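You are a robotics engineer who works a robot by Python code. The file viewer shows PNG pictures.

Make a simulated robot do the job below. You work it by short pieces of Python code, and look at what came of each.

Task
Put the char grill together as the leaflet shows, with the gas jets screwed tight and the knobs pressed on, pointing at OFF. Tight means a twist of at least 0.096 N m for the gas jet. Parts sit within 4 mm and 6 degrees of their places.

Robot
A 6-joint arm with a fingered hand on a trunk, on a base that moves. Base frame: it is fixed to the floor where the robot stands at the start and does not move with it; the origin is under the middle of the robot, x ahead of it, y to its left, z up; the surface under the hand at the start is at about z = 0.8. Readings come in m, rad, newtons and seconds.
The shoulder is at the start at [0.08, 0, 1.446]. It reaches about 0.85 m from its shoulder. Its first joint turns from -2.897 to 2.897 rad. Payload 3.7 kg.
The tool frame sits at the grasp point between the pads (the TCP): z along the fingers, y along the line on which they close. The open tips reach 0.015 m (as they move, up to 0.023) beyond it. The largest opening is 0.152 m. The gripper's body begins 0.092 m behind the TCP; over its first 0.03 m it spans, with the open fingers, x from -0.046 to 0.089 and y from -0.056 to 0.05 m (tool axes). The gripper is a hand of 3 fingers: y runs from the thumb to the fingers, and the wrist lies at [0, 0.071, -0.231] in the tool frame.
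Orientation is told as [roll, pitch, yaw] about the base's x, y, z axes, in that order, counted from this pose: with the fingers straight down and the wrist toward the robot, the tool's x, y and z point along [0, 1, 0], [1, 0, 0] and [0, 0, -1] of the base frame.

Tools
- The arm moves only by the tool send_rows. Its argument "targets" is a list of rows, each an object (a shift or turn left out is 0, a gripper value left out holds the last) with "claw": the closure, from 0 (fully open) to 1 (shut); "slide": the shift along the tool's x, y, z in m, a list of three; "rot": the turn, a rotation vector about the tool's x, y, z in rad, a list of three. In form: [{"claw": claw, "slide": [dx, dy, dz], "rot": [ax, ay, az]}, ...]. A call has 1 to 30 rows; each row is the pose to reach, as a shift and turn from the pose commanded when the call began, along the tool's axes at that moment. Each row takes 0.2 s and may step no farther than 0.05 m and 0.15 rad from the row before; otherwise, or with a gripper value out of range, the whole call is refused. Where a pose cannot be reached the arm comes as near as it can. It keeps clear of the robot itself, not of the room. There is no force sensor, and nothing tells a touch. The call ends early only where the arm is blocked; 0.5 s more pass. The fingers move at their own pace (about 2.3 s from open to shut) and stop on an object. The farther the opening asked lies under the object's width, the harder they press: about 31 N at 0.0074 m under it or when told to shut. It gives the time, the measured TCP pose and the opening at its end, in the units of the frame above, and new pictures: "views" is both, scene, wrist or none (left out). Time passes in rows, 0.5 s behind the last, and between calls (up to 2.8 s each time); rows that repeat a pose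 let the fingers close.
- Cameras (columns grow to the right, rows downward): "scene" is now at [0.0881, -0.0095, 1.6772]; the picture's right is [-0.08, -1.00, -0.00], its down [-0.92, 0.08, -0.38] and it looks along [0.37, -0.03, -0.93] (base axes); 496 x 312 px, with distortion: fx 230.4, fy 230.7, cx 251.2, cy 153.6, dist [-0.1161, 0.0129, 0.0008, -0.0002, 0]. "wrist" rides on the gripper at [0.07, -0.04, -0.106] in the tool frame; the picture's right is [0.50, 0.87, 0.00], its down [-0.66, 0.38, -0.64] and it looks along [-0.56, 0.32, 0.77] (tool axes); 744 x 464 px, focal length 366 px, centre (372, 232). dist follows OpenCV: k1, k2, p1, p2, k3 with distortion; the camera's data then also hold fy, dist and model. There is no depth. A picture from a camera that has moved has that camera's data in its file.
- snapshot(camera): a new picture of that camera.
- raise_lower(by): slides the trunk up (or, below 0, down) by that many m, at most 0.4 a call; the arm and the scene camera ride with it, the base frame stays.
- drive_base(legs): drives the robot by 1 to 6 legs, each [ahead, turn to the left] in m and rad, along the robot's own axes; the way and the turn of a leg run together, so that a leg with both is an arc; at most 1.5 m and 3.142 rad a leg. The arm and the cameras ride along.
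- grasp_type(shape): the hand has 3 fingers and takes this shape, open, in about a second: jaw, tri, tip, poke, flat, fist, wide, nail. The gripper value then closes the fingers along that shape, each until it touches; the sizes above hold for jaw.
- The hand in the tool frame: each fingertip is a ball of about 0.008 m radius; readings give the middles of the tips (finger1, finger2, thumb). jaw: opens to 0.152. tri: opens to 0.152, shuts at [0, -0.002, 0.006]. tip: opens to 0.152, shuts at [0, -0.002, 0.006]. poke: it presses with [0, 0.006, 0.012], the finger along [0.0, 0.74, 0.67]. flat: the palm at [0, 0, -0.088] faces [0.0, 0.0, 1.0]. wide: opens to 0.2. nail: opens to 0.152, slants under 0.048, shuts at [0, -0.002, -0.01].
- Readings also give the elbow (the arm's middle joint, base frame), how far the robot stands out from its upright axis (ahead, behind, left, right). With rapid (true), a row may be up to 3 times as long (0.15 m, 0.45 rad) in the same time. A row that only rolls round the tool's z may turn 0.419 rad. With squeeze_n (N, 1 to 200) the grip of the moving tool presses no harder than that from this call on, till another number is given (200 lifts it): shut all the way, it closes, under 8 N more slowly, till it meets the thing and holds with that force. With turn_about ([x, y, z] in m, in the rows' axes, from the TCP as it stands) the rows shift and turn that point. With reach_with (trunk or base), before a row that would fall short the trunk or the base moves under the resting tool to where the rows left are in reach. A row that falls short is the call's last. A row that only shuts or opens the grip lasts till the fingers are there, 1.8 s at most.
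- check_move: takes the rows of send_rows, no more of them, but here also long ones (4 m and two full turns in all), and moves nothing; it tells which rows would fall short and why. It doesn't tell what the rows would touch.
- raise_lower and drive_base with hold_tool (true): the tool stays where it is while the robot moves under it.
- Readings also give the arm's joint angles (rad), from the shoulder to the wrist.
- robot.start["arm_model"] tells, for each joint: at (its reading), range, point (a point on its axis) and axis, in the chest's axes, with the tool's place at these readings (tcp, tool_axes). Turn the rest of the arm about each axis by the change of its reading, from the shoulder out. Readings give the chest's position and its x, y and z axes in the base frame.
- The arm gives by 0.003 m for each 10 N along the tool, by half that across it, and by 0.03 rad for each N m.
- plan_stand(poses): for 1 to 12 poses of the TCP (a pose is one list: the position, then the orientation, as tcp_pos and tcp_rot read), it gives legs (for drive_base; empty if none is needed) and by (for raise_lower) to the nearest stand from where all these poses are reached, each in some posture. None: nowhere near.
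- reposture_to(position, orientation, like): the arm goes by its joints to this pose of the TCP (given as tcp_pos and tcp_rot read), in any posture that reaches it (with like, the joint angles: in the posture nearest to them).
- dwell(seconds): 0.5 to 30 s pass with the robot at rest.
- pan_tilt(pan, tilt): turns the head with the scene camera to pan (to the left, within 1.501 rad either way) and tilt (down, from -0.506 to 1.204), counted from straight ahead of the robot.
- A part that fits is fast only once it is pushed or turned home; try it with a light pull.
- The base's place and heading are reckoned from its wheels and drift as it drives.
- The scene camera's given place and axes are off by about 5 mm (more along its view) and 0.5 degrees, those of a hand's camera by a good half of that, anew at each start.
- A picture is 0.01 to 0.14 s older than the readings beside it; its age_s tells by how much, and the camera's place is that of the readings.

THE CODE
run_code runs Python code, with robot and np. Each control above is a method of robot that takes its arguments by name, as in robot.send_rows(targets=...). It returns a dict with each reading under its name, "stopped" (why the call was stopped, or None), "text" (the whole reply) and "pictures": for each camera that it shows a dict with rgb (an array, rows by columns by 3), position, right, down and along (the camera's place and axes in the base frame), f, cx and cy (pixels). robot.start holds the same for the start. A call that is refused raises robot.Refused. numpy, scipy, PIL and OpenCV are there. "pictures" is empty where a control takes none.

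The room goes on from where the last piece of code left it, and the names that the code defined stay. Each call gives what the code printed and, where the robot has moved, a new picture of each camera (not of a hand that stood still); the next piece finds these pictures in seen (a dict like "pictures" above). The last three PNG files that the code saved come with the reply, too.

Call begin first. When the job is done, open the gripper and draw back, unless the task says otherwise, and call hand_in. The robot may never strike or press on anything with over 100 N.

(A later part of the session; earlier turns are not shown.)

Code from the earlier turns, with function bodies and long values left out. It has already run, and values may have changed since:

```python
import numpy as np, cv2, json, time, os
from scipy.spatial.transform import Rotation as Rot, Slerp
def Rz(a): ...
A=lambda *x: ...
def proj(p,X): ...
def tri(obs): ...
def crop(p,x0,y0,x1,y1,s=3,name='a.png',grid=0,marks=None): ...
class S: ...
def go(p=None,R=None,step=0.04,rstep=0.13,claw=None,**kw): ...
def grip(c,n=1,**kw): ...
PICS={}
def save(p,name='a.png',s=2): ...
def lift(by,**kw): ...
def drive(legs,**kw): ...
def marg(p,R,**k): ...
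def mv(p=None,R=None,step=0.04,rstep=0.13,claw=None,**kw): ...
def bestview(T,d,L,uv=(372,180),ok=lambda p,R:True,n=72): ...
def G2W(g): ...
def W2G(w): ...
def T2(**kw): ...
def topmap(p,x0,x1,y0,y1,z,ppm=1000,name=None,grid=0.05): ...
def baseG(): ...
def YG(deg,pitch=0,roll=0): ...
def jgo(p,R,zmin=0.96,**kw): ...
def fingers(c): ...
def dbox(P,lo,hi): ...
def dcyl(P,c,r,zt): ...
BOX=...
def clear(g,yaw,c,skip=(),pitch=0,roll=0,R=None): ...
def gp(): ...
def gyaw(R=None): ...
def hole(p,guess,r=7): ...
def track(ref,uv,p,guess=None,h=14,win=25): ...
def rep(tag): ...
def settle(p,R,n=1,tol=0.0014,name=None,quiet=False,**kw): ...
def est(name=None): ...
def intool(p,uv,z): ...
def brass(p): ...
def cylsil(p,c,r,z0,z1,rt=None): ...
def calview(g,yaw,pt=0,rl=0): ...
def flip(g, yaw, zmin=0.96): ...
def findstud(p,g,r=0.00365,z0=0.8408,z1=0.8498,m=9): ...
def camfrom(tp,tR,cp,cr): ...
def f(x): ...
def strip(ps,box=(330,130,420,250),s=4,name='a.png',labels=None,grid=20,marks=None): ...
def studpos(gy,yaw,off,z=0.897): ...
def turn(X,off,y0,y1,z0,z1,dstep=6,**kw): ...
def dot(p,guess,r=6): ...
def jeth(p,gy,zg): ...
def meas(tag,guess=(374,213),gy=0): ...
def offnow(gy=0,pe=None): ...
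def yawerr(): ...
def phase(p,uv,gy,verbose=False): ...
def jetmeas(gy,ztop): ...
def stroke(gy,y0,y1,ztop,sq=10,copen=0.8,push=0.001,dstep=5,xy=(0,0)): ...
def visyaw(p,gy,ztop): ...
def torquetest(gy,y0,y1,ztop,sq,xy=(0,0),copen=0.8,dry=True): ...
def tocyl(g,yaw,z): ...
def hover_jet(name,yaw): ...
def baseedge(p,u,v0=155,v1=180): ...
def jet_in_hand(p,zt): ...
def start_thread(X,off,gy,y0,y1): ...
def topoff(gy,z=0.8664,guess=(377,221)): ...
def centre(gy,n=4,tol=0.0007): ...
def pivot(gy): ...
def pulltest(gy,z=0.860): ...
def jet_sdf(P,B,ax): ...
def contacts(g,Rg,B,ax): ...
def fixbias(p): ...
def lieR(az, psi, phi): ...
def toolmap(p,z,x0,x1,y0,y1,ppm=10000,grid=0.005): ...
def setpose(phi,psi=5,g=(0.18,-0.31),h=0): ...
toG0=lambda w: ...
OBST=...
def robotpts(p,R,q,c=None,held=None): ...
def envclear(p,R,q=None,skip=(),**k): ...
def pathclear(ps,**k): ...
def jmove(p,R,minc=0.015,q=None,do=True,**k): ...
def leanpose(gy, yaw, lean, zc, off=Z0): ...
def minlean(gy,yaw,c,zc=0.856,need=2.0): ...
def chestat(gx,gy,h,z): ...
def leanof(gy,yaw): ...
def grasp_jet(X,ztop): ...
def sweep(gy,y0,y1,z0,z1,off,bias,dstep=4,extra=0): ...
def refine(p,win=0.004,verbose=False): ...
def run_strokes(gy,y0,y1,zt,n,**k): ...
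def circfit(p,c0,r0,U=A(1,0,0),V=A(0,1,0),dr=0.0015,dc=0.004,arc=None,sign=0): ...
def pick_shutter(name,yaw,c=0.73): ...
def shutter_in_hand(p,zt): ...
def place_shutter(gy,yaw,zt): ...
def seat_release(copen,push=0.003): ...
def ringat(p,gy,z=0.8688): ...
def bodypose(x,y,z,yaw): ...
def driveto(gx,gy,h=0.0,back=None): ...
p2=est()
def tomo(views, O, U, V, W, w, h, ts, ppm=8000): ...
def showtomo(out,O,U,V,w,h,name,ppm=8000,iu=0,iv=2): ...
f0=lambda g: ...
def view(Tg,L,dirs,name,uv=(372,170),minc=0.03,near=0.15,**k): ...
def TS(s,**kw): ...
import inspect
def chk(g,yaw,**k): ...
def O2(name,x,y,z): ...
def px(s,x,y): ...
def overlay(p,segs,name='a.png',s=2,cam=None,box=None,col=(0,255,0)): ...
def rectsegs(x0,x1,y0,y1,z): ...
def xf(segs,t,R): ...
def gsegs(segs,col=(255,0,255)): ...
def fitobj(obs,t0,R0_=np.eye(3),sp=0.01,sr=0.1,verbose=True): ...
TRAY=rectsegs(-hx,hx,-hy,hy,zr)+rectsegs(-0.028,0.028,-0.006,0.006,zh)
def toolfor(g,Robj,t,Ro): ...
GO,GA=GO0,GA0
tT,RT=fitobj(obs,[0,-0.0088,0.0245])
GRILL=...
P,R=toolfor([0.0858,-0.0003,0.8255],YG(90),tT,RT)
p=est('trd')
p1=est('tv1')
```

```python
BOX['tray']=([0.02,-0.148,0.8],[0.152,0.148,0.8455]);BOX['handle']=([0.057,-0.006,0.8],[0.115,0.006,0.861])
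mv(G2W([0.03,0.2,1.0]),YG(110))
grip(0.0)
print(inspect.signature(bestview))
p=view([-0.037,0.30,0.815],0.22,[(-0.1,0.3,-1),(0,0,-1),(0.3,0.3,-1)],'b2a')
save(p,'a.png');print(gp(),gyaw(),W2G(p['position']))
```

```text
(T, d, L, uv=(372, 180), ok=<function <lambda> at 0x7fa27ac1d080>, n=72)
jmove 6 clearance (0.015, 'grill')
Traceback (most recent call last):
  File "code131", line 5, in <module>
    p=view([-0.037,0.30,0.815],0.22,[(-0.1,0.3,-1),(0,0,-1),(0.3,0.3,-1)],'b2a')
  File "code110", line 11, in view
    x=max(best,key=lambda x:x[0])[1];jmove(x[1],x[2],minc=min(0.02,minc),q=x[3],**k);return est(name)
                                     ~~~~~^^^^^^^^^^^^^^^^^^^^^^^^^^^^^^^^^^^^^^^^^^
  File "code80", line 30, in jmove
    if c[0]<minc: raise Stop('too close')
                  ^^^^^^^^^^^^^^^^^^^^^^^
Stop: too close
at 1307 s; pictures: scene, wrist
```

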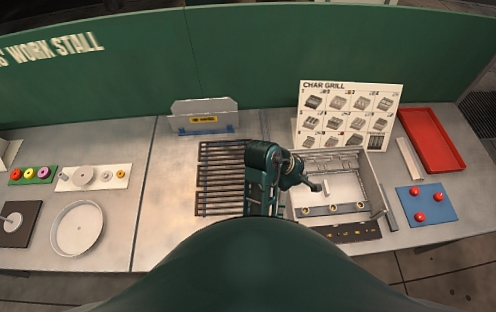

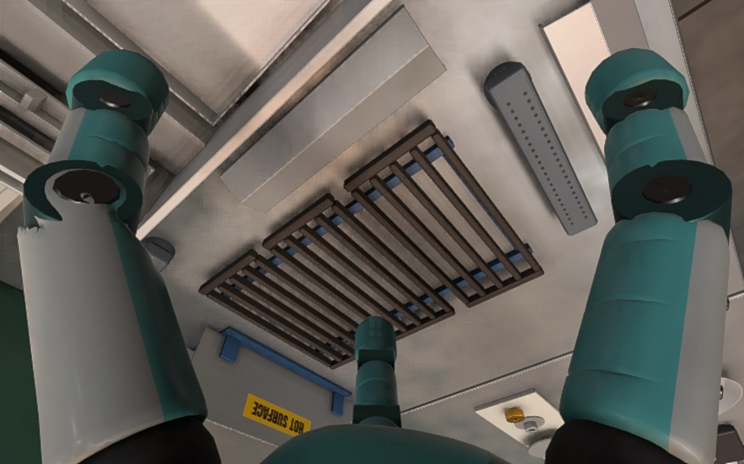

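```python
p0=est('b2_0')
print([ (y,round(marg(G2W([0.0,0.32,0.96]),YG(y)),2)) for y in range(90,190,10)])
mv(G2W([0.0,0.32,0.99]),YG(130))
p=view([-0.037,0.33,0.815],0.2,[(0.0,0.3,-1),(0,0,-1),(0.3,0.3,-1)],'b2a')
save(p,'a.png');print(gp(),gyaw(),W2G(p['position']))
p=view([-0.037,0.35,0.812],0.24,[(1,0,-0.6),(1,0,-0.8),(1,0.3,-0.8),(-1,0,-0.7),(-1,0,-1)],'b2b')
save(p,'b.png');print(gp(),gyaw(),W2G(p['position']))
```

```text
[(90, np.float64(-0.2)), (100, np.float64(-0.1)), (110, np.float64(0.0)), (120, np.float64(0.1)), (130, np.float64(0.2)), (140, np.float64(0.25)), (150, np.float64(0.22)), (160, np.float64(0.2)), (170, np.float64(0.1)), (180, np.float64(-0.09))]
no view b2a
Traceback (most recent call last):
  File "code132", line 5, in <module>
    save(p,'a.png');print(gp(),gyaw(),W2G(p['position']))
    ~~~~^^^^^^^^^^^
AttributeError: 'NoneType' object has no attribute '__array_interface__'
at 1308 s; pictures: scene, wrist
```

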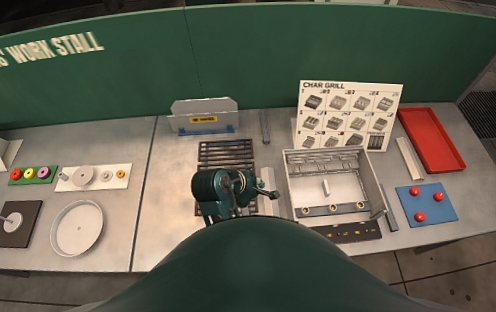

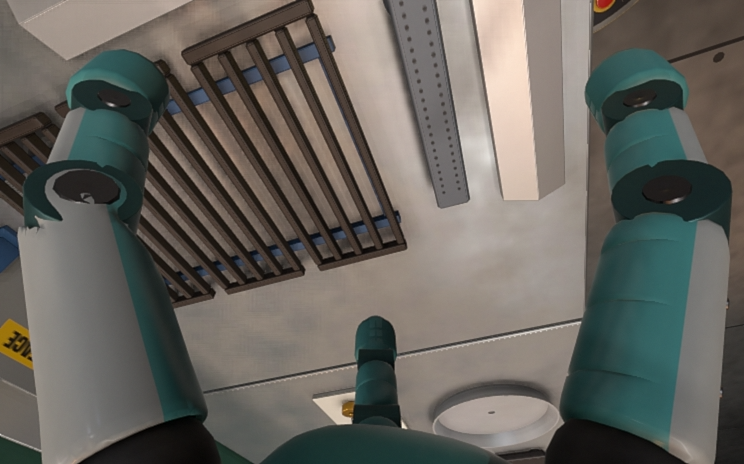

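```python
p1=est('b2_1')
crop(PICS['b2_0'],460,40,620,250,5,'a.png',grid=20)
OBST['b3']=([0.32,0.17,0.8],[0.54,0.23,0.835])
p=view([0.40,0.2,0.815],0.24,[(0.2,-1,-0.9),(0.4,-1,-1.0),(0.5,-1,-1.3)],'b3a')
if p is not None: save(p,'b.png');print(gp(),gyaw(),W2G(p['position']))
```

```text
no view b3a
at 1308 s; pictures: a.png
```

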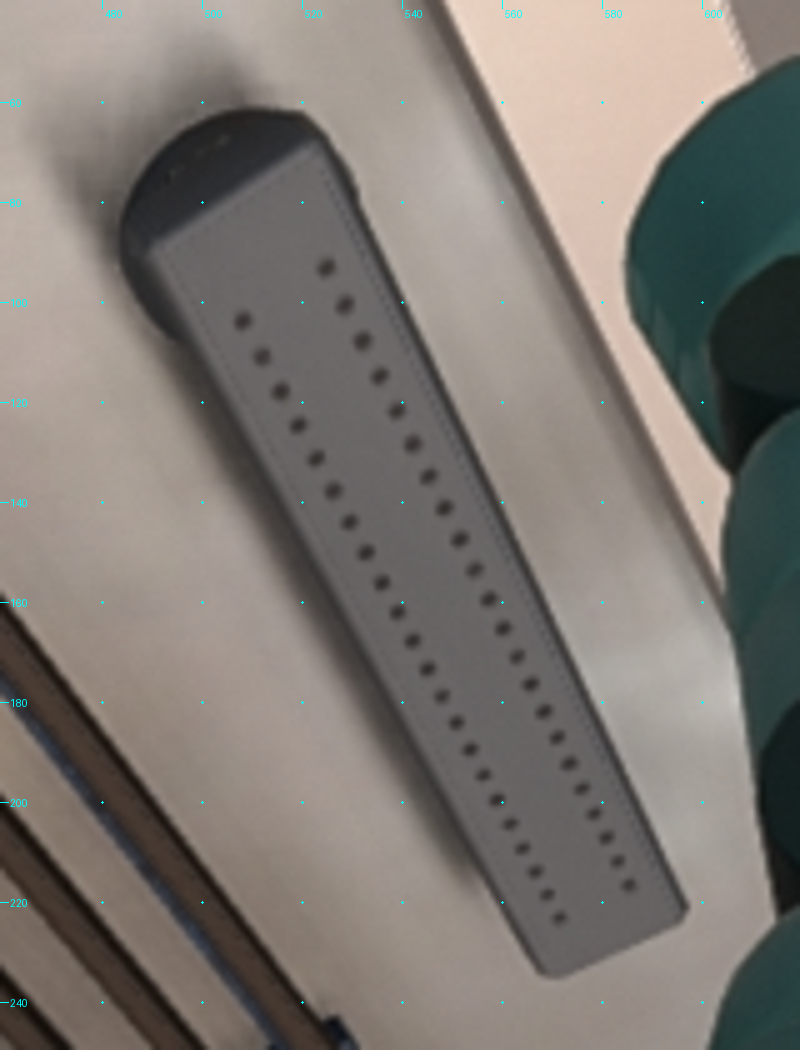

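```python
def margc(g,yaw,cp,cR,pitch=0,roll=0): return marg(G2W(g),YG(yaw,pitch,roll),cp=cp,cR=cR)
def stand(poses,gxs=(-0.45,-0.40,-0.35,-0.30,-0.26),gys=np.arange(-0.55,0.56,0.05),zs=(1.477,1.407,1.33,1.25),h=0,top=6):
    out=[]
    for gx in gxs:
        for gy in gys:
            for z in zs:
                cp,cR=chestat(gx,gy,h,z);m=9
                for g,y in poses:
                    m=min(m,margc(g,y,cp,cR))
                    if m<0: break
                out.append((round(float(m),2),gx,round(float(gy),2),z))
    out.sort(reverse=True);return out[:top]
import time;t0=time.time()
PL=lambda gy,y:[((0.08,gy,0.875),y),((0.08,gy,0.99),y)]
print('b2->L',stand([((-0.037,0.36,0.815),180),((-0.037,0.36,0.99),180)]+PL(0.108,90)))
print('b3->L',stand([((0.42,0.2,0.815),90),((0.42,0.2,0.96),90)]+PL(0.108,90)))
print('b3->R',stand([((0.42,0.2,0.815),-90),((0.42,0.2,0.96),-90)]+PL(-0.108,-90)))
print(time.time()-t0)
# margin for low relative yaw
cp,cR=chestat(-0.4,0,0,1.477)
for z in (0.82,0.88,0.94,1.0):
    print(z,[ (d,round(float(margc((d-0.4,0,z),0,cp,cR)),2)) for d in (0.5,0.6,0.7,0.75,0.8,0.85)])
```

```text
b2->L [(0.33, -0.35, 0.5, 1.477), (0.3, -0.26, 0.55, 1.477), (0.28, -0.4, 0.25, 1.477), (0.28, -0.45, 0.2, 1.477), (0.26, -0.35, 0.45, 1.477), (0.26, -0.35, 0.25, 1.477)]
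b3->L [(-9.0, -0.26, 0.55, 1.477), (-9.0, -0.26, 0.55, 1.407), (-9.0, -0.26, 0.55, 1.33), (-9.0, -0.26, 0.55, 1.25), (-9.0, -0.26, 0.5, 1.477), (-9.0, -0.26, 0.5, 1.407)]
b3->R [(-9.0, -0.26, 0.55, 1.477), (-9.0, -0.26, 0.55, 1.407), (-9.0, -0.26, 0.55, 1.33), (-9.0, -0.26, 0.55, 1.25), (-9.0, -0.26, 0.5, 1.477), (-9.0, -0.26, 0.5, 1.407)]
0.7346091270446777
0.82 [(0.5, -9.0), (0.6, -9.0), (0.7, -9.0), (0.75, -9.0), (0.8, -9.0), (0.85, -9.0)]
0.88 [(0.5, -9.0), (0.6, -9.0), (0.7, -9.0), (0.75, -9.0), (0.8, -9.0), (0.85, -9.0)]
0.94 [(0.5, -0.19), (0.6, -9.0), (0.7, -9.0), (0.75, -9.0), (0.8, -9.0), (0.85, -9.0)]
1.0 [(0.5, -0.44), (0.6, -9.0), (0.7, -9.0), (0.75, -9.0), (0.8, -9.0), (0.85, -9.0)]
at 1308 s; pictures: none, as the robot has not moved
```

```python
ZS_=(1.477,1.407,1.33,1.25,1.17,1.1,1.03,0.96)
print('b3 pick 90',stand([((0.42,0.2,0.815),90),((0.42,0.2,0.90),90)],zs=ZS_))
print('b3 pick -90',stand([((0.42,0.2,0.815),-90),((0.42,0.2,0.90),-90)],zs=ZS_))
print('b3->L',stand([((0.42,0.2,0.815),90),((0.42,0.2,0.96),90)]+PL(0.108,90),zs=ZS_))
print('b3->R',stand([((0.42,0.2,0.815),-90),((0.42,0.2,0.96),-90)]+PL(-0.108,-90),zs=ZS_))
for cz in (1.477,1.33,1.17,1.03):
  cp,cR=chestat(-0.4,0,0,cz);print('chest',cz)
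  for z in (0.82,0.9,1.0):
    print('  ',z,[ (d,round(float(margc((d-0.4,0,z),0,cp,cR)),2)) for d in (0.3,0.4,0.45,0.5,0.55,0.6,0.65,0.7,0.75,0.8)])
print(robot.start['arm_model'])
```

```text
b3 pick 90 [(0.21, -0.26, 0.3, 1.1), (0.16, -0.26, 0.25, 1.1), (0.15, -0.26, 0.2, 1.1), (-9.0, -0.26, 0.55, 1.477), (-9.0, -0.26, 0.55, 1.407), (-9.0, -0.26, 0.55, 1.33)]
b3 pick -90 [(0.2, -0.26, 0.1, 1.1), (0.15, -0.26, 0.2, 1.1), (0.15, -0.26, 0.15, 1.1), (-9.0, -0.26, 0.55, 1.477), (-9.0, -0.26, 0.55, 1.407), (-9.0, -0.26, 0.55, 1.33)]
b3->L [(-0.43, -0.26, 0.25, 1.1), (-9.0, -0.26, 0.55, 1.477), (-9.0, -0.26, 0.55, 1.407), (-9.0, -0.26, 0.55, 1.33), (-9.0, -0.26, 0.55, 1.25), (-9.0, -0.26, 0.55, 1.17)]
b3->R [(-9.0, -0.26, 0.55, 1.477), (-9.0, -0.26, 0.55, 1.407), (-9.0, -0.26, 0.55, 1.33), (-9.0, -0.26, 0.55, 1.25), (-9.0, -0.26, 0.55, 1.17), (-9.0, -0.26, 0.55, 1.1)]
chest 1.477
   0.82 [(0.3, -0.06), (0.4, 0.08), (0.45, -9.0), (0.5, -9.0), (0.55, -9.0), (0.6, -9.0), (0.65, -9.0), (0.7, -9.0), (0.75, -9.0), (0.8, -9.0)]
   0.9 [(0.3, -0.38), (0.4, -0.29), (0.45, -0.18), (0.5, 0.05), (0.55, -9.0), (0.6, -9.0), (0.65, -9.0), (0.7, -9.0), (0.75, -9.0), (0.8, -9.0)]
   1.0 [(0.3, -0.76), (0.4, -0.66), (0.45, -0.57), (0.5, -0.44), (0.55, -0.2), (0.6, -9.0), (0.65, -9.0), (0.7, -9.0), (0.75, -9.0), (0.8, -9.0)]
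chest 1.33
   0.82 [(0.3, -0.63), (0.4, -0.54), (0.45, -0.45), (0.5, -0.31), (0.55, -9.0), (0.6, -9.0), (0.65, -9.0), (0.7, -9.0), (0.75, -9.0), (0.8, -9.0)]
   0.9 [(0.3, -0.94), (0.4, -0.82), (0.45, -0.72), (0.5, -0.6), (0.55, -0.41), (0.6, -9.0), (0.65, -9.0), (0.7, -9.0), (0.75, -9.0), (0.8, -9.0)]
   1.0 [(0.3, -0.92), (0.4, -1.12), (0.45, -1.03), (0.5, -0.89), (0.55, -0.72), (0.6, -0.41), (0.65, -9.0), (0.7, -9.0), (0.75, -9.0), (0.8, -9.0)]
chest 1.17
   0.82 [(0.3, -1.0), (0.4, -1.08), (0.45, -0.97), (0.5, -0.84), (0.55, -0.66), (0.6, -0.33), (0.65, -9.0), (0.7, -9.0), (0.75, -9.0), (0.8, -9.0)]
   0.9 [(0.3, -0.69), (0.4, -0.94), (0.45, -1.08), (0.5, -1.04), (0.55, -0.86), (0.6, -0.58), (0.65, -9.0), (0.7, -9.0), (0.75, -9.0), (0.8, -9.0)]
   1.0 [(0.3, -0.36), (0.4, -0.7), (0.45, -0.86), (0.5, -1.03), (0.55, -1.04), (0.6, -0.74), (0.65, -9.0), (0.7, -9.0), (0.75, -9.0), (0.8, -9.0)]
chest 1.03
   0.82 [(0.3, -0.48), (0.4, -0.78), (0.45, -0.94), (0.5, -1.1), (0.55, -0.97), (0.6, -0.69), (0.65, -9.0), (0.7, -9.0), (0.75, -9.0), (0.8, -9.0)]
   0.9 [(0.3, -0.27), (0.4, -0.62), (0.45, -0.79), (0.5, -0.98), (0.55, -1.08), (0.6, -0.75), (0.65, -9.0), (0.7, -9.0), (0.75, -9.0), (0.8, -9.0)]
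   1.0 [(0.3, -0.27), (0.4, -0.5), (0.45, -0.69), (0.5, -0.9), (0.55, -1.11), (0.6, -9.0), (0.65, -9.0), (0.7, -9.0), (0.75, -9.0), (0.8, -9.0)]
{'at': [-0.04014, 0.87598, 0.0, 0.43546, 0.02653, -2.01044, 0.04677], 'range': [[-2.86234, 2.86234], [-1.15192, 2.16421], [0.0, 0.0], [0.03491, 2.56563], [-2.86234, 2.86234], [-2.00713, 0.95993], [-3.00197, 3.00197]], 'point': [[0.0799, 0.0041, 0.0983], [0.0799, 0.0038, 0.0001], [0.1585, 0.0068, -0.0655], [0.3643, 0.0147, -0.1915], [0.4362, 0.0174, -0.2469], [0.6081, 0.0242, -0.2926], [0.563, 0.0239, -0.3461]], 'axis': [[0.0001, -0.0029, -1.0], [0.0401, -0.9992, 0.0029], [0.0, 0.0, 0.0], [0.0401, -0.9992, 0.0029], [0.9658, 0.038, -0.2565], [0.0333, -0.9992, -0.0227], [-0.6438, -0.004, -0.7652]], 'slides': [False, False, False, False, False, False, False], 'tcp': [0.5371, 0.0227, -0.523], 'tool_axes': [[0.0025, 1.0, -0.0073], [1.0, -0.0025, -0.0013], [-0.0013, -0.0073, -1.0]]}
at 1308 s; pictures: none, as the robot has not moved
```

```python
for by in (0.307,):
 for cz in (1.407,1.3,1.22,1.16,1.12,1.08):
  cp,cR=chestat(-0.25,by,-0.06,cz);print('chest',cz)
  for z in (0.815,0.87,0.93,0.99):
    print('  ',z,[ (d,round(float(margc((d,0.2,z),90,cp,cR)),2)) for d in (0.15,0.25,0.3,0.35,0.38,0.41,0.43)])
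print(robot.plan_stand(poses=[list(G2W([0.42,0.2,0.815]))+[0,0,float(GA+np.pi/2)]]))
```

```text
chest 1.407
   0.815 [(0.15, 0.47), (0.25, 0.56), (0.3, 0.62), (0.35, -9.0), (0.38, -9.0), (0.41, -9.0), (0.43, -9.0)]
   0.87 [(0.15, 0.31), (0.25, 0.39), (0.3, 0.48), (0.35, 0.38), (0.38, -9.0), (0.41, -9.0), (0.43, -9.0)]
   0.93 [(0.15, 0.14), (0.25, 0.23), (0.3, 0.31), (0.35, 0.44), (0.38, 0.41), (0.41, -9.0), (0.43, -9.0)]
   0.99 [(0.15, -0.02), (0.25, 0.08), (0.3, 0.15), (0.35, 0.27), (0.38, 0.37), (0.41, -9.0), (0.43, -9.0)]
chest 1.3
   0.815 [(0.15, 0.16), (0.25, 0.25), (0.3, 0.33), (0.35, 0.46), (0.38, 0.23), (0.41, -9.0), (0.43, -9.0)]
   0.87 [(0.15, 0.01), (0.25, 0.11), (0.3, 0.19), (0.35, 0.3), (0.38, 0.41), (0.41, -9.0), (0.43, -9.0)]
   0.93 [(0.15, -0.14), (0.25, -0.03), (0.3, 0.05), (0.35, 0.16), (0.38, 0.25), (0.41, 0.4), (0.43, -9.0)]
   0.99 [(0.15, -0.27), (0.25, -0.15), (0.3, -0.07), (0.35, 0.04), (0.38, 0.13), (0.41, 0.25), (0.43, 0.31)]
chest 1.22
   0.815 [(0.15, -0.05), (0.25, 0.05), (0.3, 0.13), (0.35, 0.24), (0.38, 0.34), (0.41, 0.28), (0.43, -9.0)]
   0.87 [(0.15, -0.19), (0.25, -0.07), (0.3, 0.01), (0.35, 0.12), (0.38, 0.21), (0.41, 0.34), (0.43, -9.0)]
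   0.93 [(0.15, -0.31), (0.25, -0.19), (0.3, -0.1), (0.35, 0.01), (0.38, 0.09), (0.41, 0.21), (0.43, 0.36)]
   0.99 [(0.15, -0.39), (0.25, -0.28), (0.3, -0.19), (0.35, -0.08), (0.38, 0.0), (0.41, 0.12), (0.43, 0.25)]
chest 1.16
   0.815 [(0.15, -0.2), (0.25, -0.08), (0.3, -0.0), (0.35, 0.11), (0.38, 0.2), (0.41, 0.33), (0.43, -9.0)]
   0.87 [(0.15, -0.31), (0.25, -0.19), (0.3, -0.1), (0.35, 0.01), (0.38, 0.09), (0.41, 0.21), (0.43, 0.36)]
   0.93 [(0.15, -0.39), (0.25, -0.28), (0.3, -0.19), (0.35, -0.08), (0.38, 0.0), (0.41, 0.12), (0.43, 0.25)]
   0.99 [(0.15, -0.44), (0.25, -0.34), (0.3, -0.26), (0.35, -0.15), (0.38, -0.06), (0.41, 0.06), (0.43, 0.21)]
chest 1.12
   0.815 [(0.15, -0.28), (0.25, -0.16), (0.3, -0.08), (0.35, 0.03), (0.38, 0.12), (0.41, 0.24), (0.43, 0.34)]
   0.87 [(0.15, -0.37), (0.25, -0.25), (0.3, -0.16), (0.35, -0.05), (0.38, 0.03), (0.41, 0.14), (0.43, 0.28)]
   0.93 [(0.15, -0.43), (0.25, -0.32), (0.3, -0.24), (0.35, -0.13), (0.38, -0.04), (0.41, 0.07), (0.43, 0.21)]
   0.99 [(0.15, -0.44), (0.25, -0.37), (0.3, -0.29), (0.35, -0.18), (0.38, -0.09), (0.41, 0.04), (0.43, -9.0)]
chest 1.08
   0.815 [(0.15, -0.35), (0.25, -0.23), (0.3, -0.14), (0.35, -0.03), (0.38, 0.05), (0.41, 0.17), (0.43, 0.3)]
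   0.87 [(0.15, -0.41), (0.25, -0.3), (0.3, -0.22), (0.35, -0.11), (0.38, -0.02), (0.41, 0.09), (0.43, 0.23)]
   0.93 [(0.15, -0.44), (0.25, -0.35), (0.3, -0.27), (0.35, -0.17), (0.38, -0.08), (0.41, 0.05), (0.43, 0.23)]
   0.99 [(0.15, -0.44), (0.25, -0.39), (0.3, -0.31), (0.35, -0.2), (0.38, -0.11), (0.41, 0.04), (0.43, -9.0)]
{'stopped': None, 'text': 'legs: [[0.225, 0.0]]\nby: -0.2', 'legs': [[0.225, 0.0]], 'by': -0.2, 'pictures': {}}
at 1308 s; pictures: scene, wrist
```

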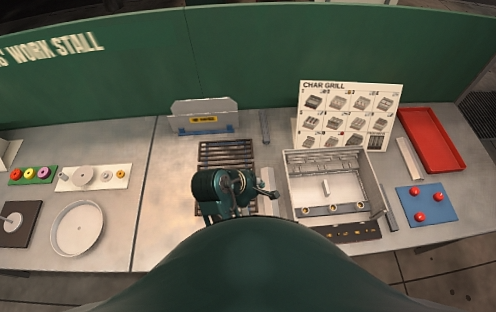

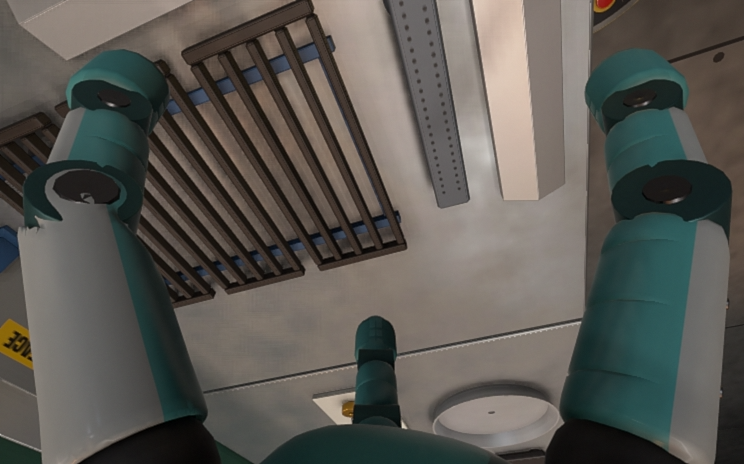

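```python
grip(0.3)
r=drive([[0.095,0]]);print(r.get('stopped'),baseG(),gp())
mv(G2W([0.2,0.3,0.99]),YG(125))
grip(0.0)
p=view([0.41,0.2,0.815],0.26,[(0.3,-1,-0.9),(0.5,-1,-1.0),(0.7,-1,-1.0),(1,-1,-1.2)],'b3a')
if p is not None: save(p,'a.png');print(gp(),gyaw(),W2G(p['position']))
```

```text
base [0.0981 0.1247 0.12  ] None
None [-0.2566  0.3021 -0.0634] [ 98.  315.1 987.9]
no view b3a
at 1313 s; pictures: scene, wrist
```

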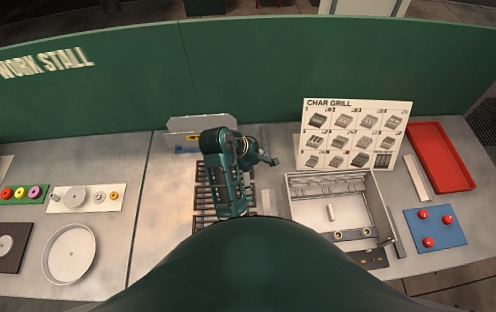

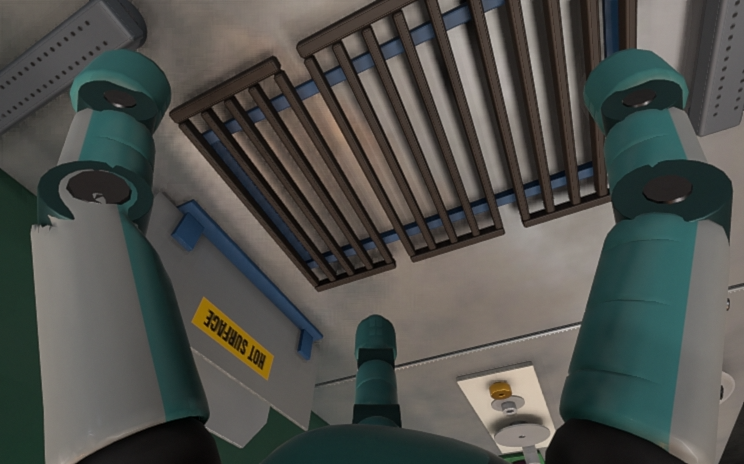

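```python
pa=est('b3_0')
mv(G2W([0.30,0.24,0.97]),YG(100));pb=est('b3_1');save(pb,'a.png')
mv(G2W([0.36,0.2,0.94]),YG(90));pc=est('b3_2');save(pc,'b.png');print(gp(),S.cp,envclear(S.p,S.R,S.q))
```

```text
[357.6 201.6 942.6] [0.0995 0.1259 1.4085] (0.033, 'leaf')
at 1316 s; pictures: scene, wrist, a.png, b.png
```

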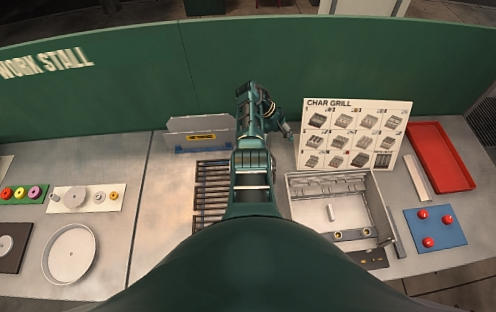

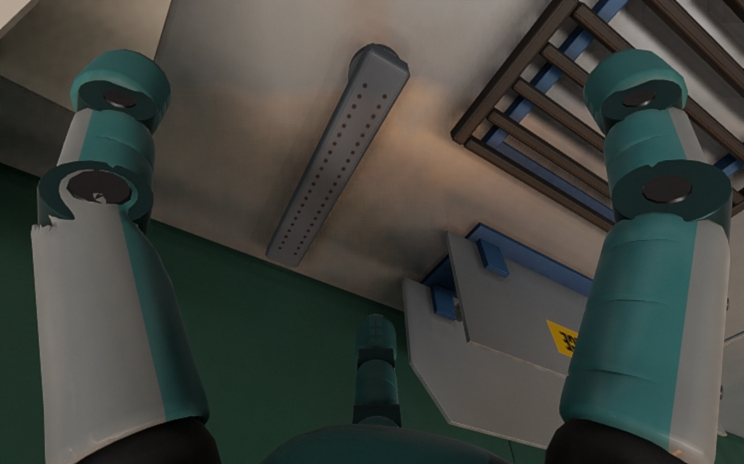

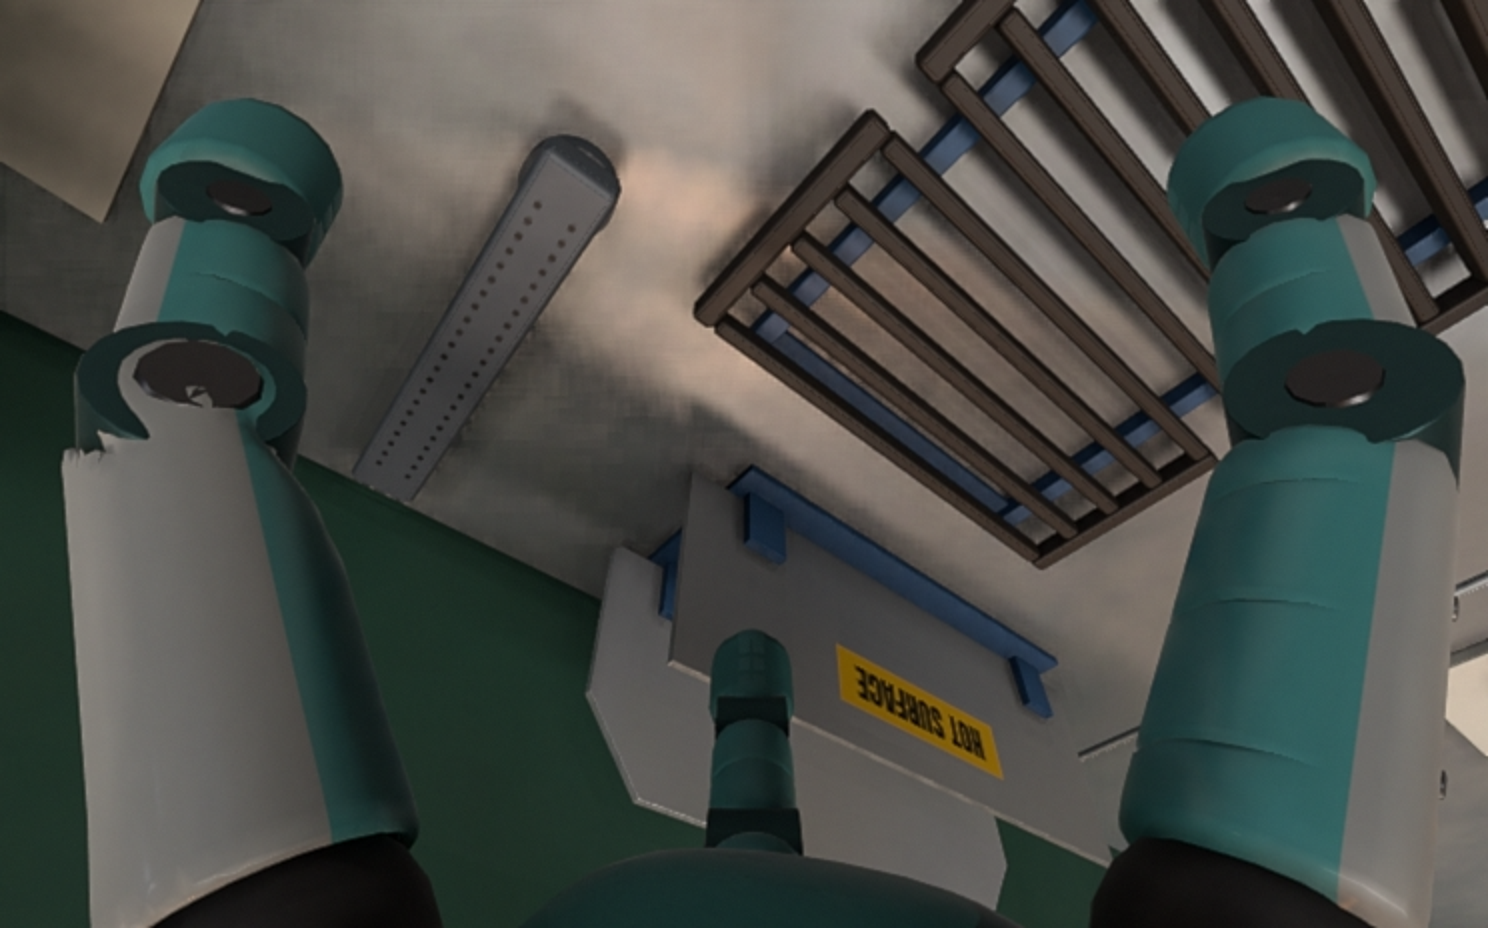

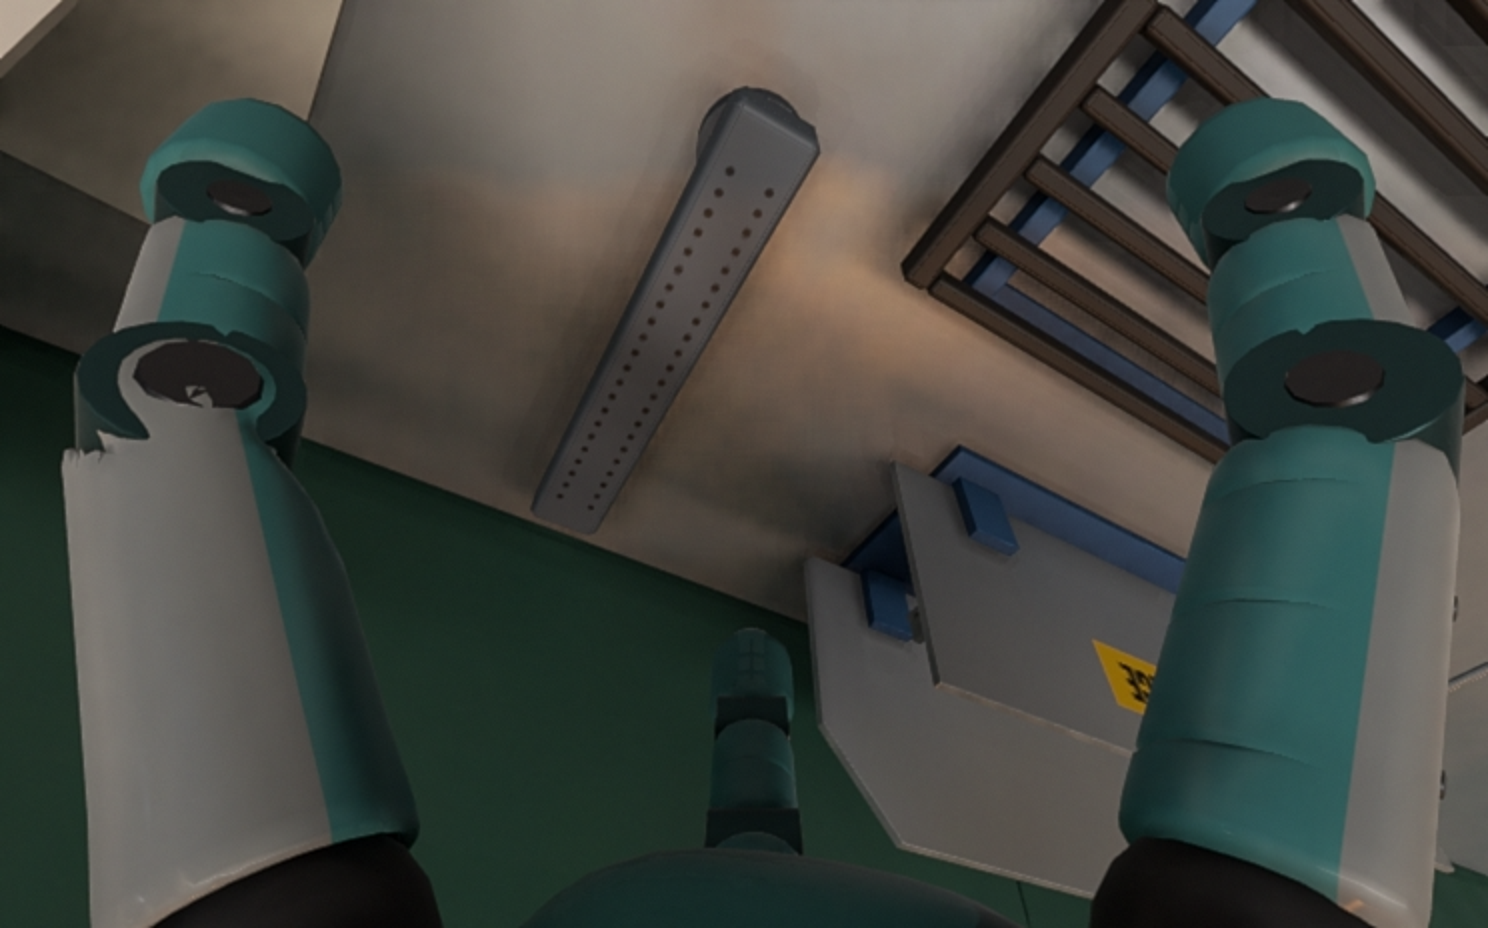

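```python
def hole(p,uv,r=3.0,it=3):
    g=cv2.cvtColor(p['rgb'],cv2.COLOR_RGB2GRAY).astype(np.float32);u,v=uv
    for i in range(it):
        s=6;n=int(r*s);xs,ys=np.meshgrid(np.arange(-n,n+1)/s,np.arange(-n,n+1)/s)
        w=cv2.remap(g,(u+xs).astype(np.float32),(v+ys).astype(np.float32),cv2.INTER_CUBIC);rr=np.hypot(xs,ys);m=rr<=r
        bg=np.median(w[(rr>r*0.8)&m]);d=np.clip(bg-w,0,None)*m;c=d.max();d=np.clip(d-0.3*c,0,None)
        if d.sum()==0: return A(u,v),0
        u+=(d*xs).sum()/d.sum();v+=(d*ys).sum()/d.sum()
    return A(u,v),float(c/bg)
def TH(r=3.5,**kw):
    X,e=tri([(PICS[v],*hole(PICS[v],px(2,x,y),r)[0]) for v,(x,y) in kw.items()]);return (W2G(X)*1000).round(1),e
print(TH(b3_1=(537,204),b3_2=(730,171)));print(TH(b3_1=(571,228),b3_2=(769,192)))
print(TH(2.5,b3_1=(379,463),b3_2=(560,496)));print(TH(2.5,b3_1=(408,477),b3_2=(591,507)))
print('corners',T2(b3_1=(549,150),b3_2=(745,103)),T2(b3_1=(611,196),b3_2=(819,149)),T2(b3_1=(353,478),b3_2=(535,515)),T2(b3_1=(409,503),b3_2=(594,534)))
print('panel',T2(b3_1=(670,661),b3_2=(937,685)),T2(b3_1=(692,471),b3_2=(893,461)))
print('guard',T2(b3_1=(635,803),b3_2=(898,847)),T2(b3_1=(586,692),b3_2=(818,724)),T2(b3_1=(613,547),b3_2=(806,557)))
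crop(PICS['b3_2'],330,30,430,130,8,'a.png',grid=10);crop(PICS['b3_1'],240,50,330,140,8,'b.png',grid=10);crop(PICS['b3_0'],0,0,170,150,6,'c.png',grid=10)
```

```text
(array([354.4, 191.9, 830.2]), [[0.2, 0.6], [-0.3, -0.7]])
(array([354.1, 205.3, 830.2]), [[0.2, 0.6], [-0.2, -0.7]])
(array([501.1, 195.5, 832.9]), [[-0.0, 0.4], [-0.0, -0.4]])
(array([500.2, 208.6, 833.4]), [[-0.0, 0.4], [-0.0, -0.4]])
corners (array([335.8, 186.1, 830.6]), [[0.5, 1.3], [-0.6, -1.5]]) (array([335. , 210.2, 832.4]), [[0.5, 1.7], [-0.6, -2.0]]) (array([512.3, 190. , 837.3]), [[-0.0, 0.1], [-0.0, -0.1]]) (array([511.8, 215.5, 836.3]), [[0.0, -0.1], [0.0, 0.1]])
panel (array([436.2, 316.7, 917.4]), [[-0.1, 0.6], [0.0, -0.7]]) (array([432.5, 317. , 809.2]), [[-0.0, 0.2], [-0.0, -0.2]])
guard (array([504.9, 350.4, 937.1]), [[-0.0, 0.0], [0.0, -0.0]]) (array([503. , 317.1, 898. ]), [[-0.0, 0.1], [0.0, -0.1]]) (array([497.9, 314.6, 814.7]), [[-0.0, 0.1], [-0.0, -0.1]])
at 1316 s; pictures: a.png, b.png, c.png
```

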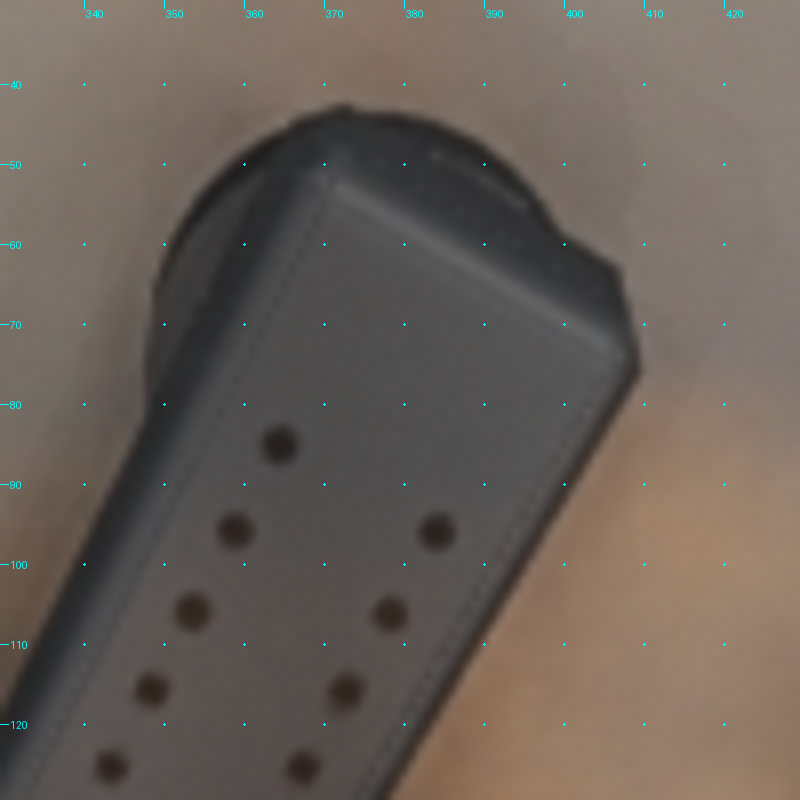

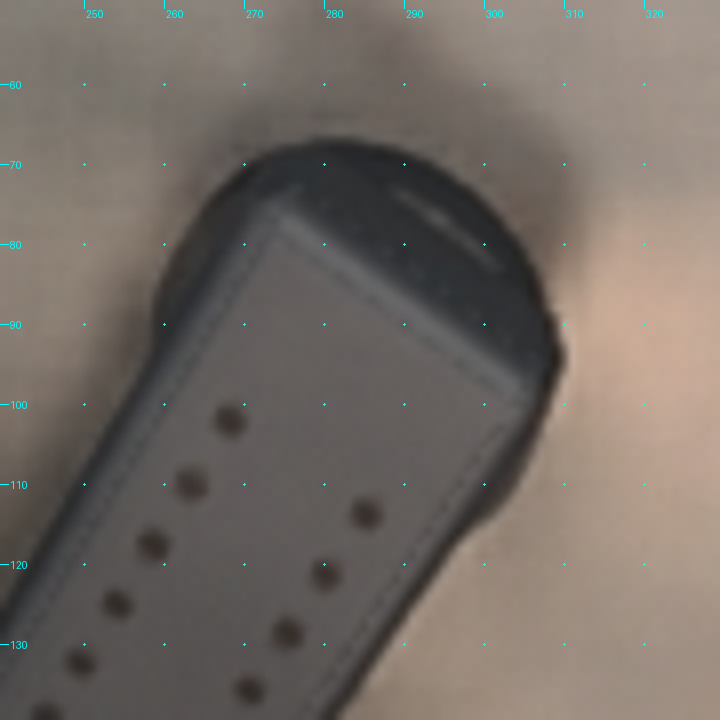

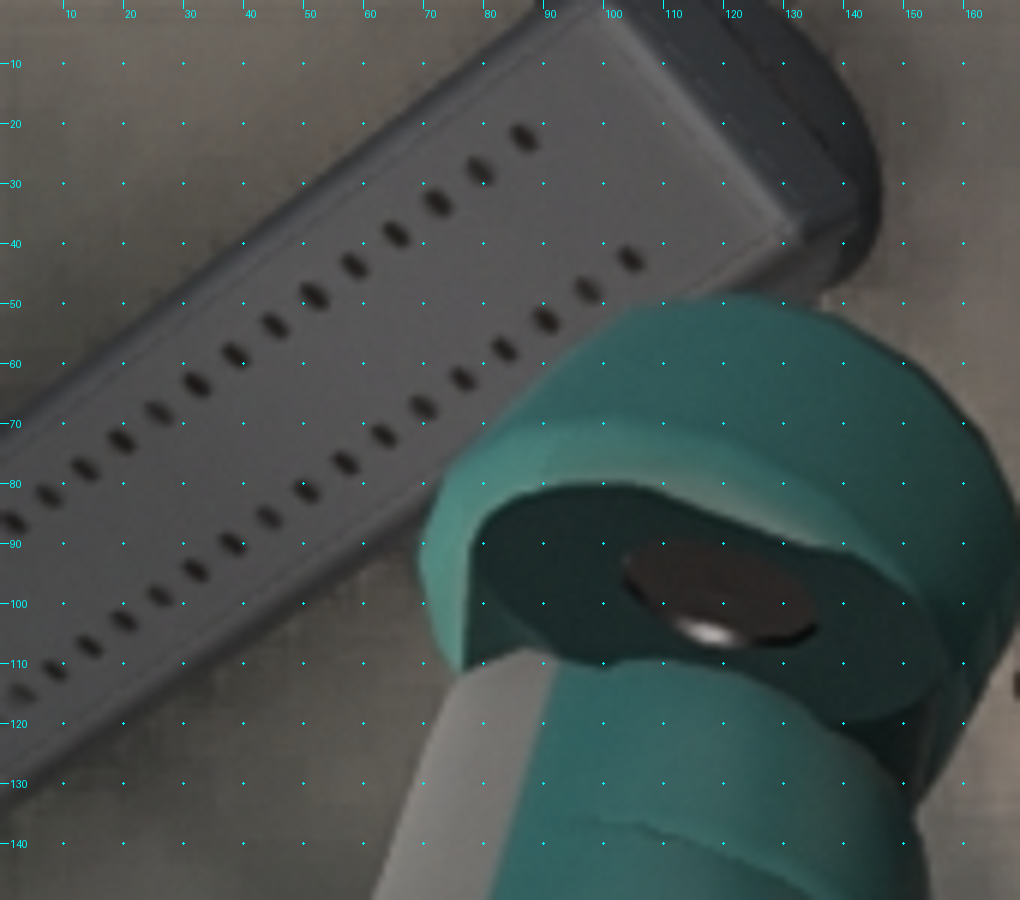

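```python
grip(0.35)
lift(-0.13,hold_tool=True);print(S.cp,gp())
mv(G2W([0.385,0.207,0.92]),YG(90));est('b3_3')
lift(-0.10,hold_tool=True);print(S.cp,gp())
mv(G2W([0.405,0.207,0.88]),YG(90));p=est('b3_4');save(p,'a.png');print(gp(),S.q)
BP,BW=0.007,0.0067
def HOLES(): return np.array([[i*BP,s*BW,0] for s in (-1,1) for i in range(22)])
def findholes(p,t,R,cam=None,tol=2.5,minc=0.25):
    cam=p if cam is None else cam;H=HOLES();X=t+H@R.T;uv=proj(cam,X);o=[]
    for h,x,g in zip(H,X,uv):
        d=(x-cam['position'])@cam['along']
        if d<0.03 or not(6<g[0]<738 and 6<g[1]<458): continue
        r=float(np.clip(0.0026*366/d,2.3,9));u,c=hole(p,g,r)
        col=p['rgb'][int(round(u[1])),int(round(u[0]))].astype(int) if (0<=u[0]<743 and 0<=u[1]<463) else None
        if col is not None and c>minc and np.linalg.norm(u-g)<tol*r/2.3 and col[1]<col[0]+5: o.append((h,u))
    return o
def fitb(p,t,R,cam=None,verbose=True,sr=0.1):
    cam=p if cam is None else cam
    for it in range(3):
        o=findholes(p,t,R,cam,tol=2.5 if it==0 else 0.8)
        if len(o)<5: print('few holes',len(o));return t,R,o
        t,R=fitobj([(cam,h,u) for h,u in o],t,R,verbose=False,sr=sr)
    e=np.array([proj(cam,t+R@h)-u for h,u in o])
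    if verbose: print('holes',len(o),'rms %.2f'%np.sqrt((e**2).mean()))
    return t,R,o
def gpose(t,R): return (W2G(t)*1000).round(1),np.degrees(Rot.from_matrix(Rz(-GA)@R).as_euler('xyz')).round(2)
def initb(p,pts,t0,R0_,cam=None):
    cam=p if cam is None else cam
    return fitobj([(cam,[i*BP,s*BW,0],px(2,x,y)) for i,s,x,y in pts],t0,R0_,sp=0.02,sr=0.05,verbose=False)
t0_=G2W([0.3543,0.1986,0.83]);R0b=Rz(GA+0.024);FB={}
t,R=initb(PICS['b3_2'],[(0,-1,730,171),(0,1,769,192),(21,-1,560,496),(21,1,591,507)],t0_,R0b);FB['b3_2']=fitb(PICS['b3_2'],t,R);print(gpose(*FB['b3_2'][:2]))
t,R=initb(PICS['b3_1'],[(0,-1,537,204),(0,1,571,228),(21,-1,379,463),(21,1,408,477)],t0_,R0b);FB['b3_1']=fitb(PICS['b3_1'],t,R);print(gpose(*FB['b3_1'][:2]))
for n in ('b3_3','b3_4','b3_0'):
    FB[n]=fitb(PICS[n],*FB['b3_2'][:2]);print(n,gpose(*FB[n][:2]))
```

```text
[0.1    0.1268 1.2788] [357.4 202.1 942.9]
[0.0991 0.1283 1.1784] [387.  204.8 920.4]
[404.2 206.  878.7] [-0.026  1.101  0.     0.812 -0.717 -1.803 -1.824]
holes 44 rms 0.10
(array([353.9, 198.5, 832.6]), array([-0.53, -0.3 ,  1.43]))
holes 44 rms 0.09
(array([353.4, 198.2, 831.7]), array([-0.06, -0.54,  1.45]))
holes 44 rms 0.11
b3_3 (array([354.6, 198. , 832.5]), array([-0.65, -0.19,  1.36]))
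holes 44 rms 0.15
b3_4 (array([354.5, 197. , 831. ]), array([-0.64, -0.1 ,  1.44]))
holes 29 rms 0.06
b3_0 (array([353.2, 198.6, 829.4]), array([ 0.12, -0.82,  1.56]))
at 1324 s; pictures: scene, wrist, a.png
```

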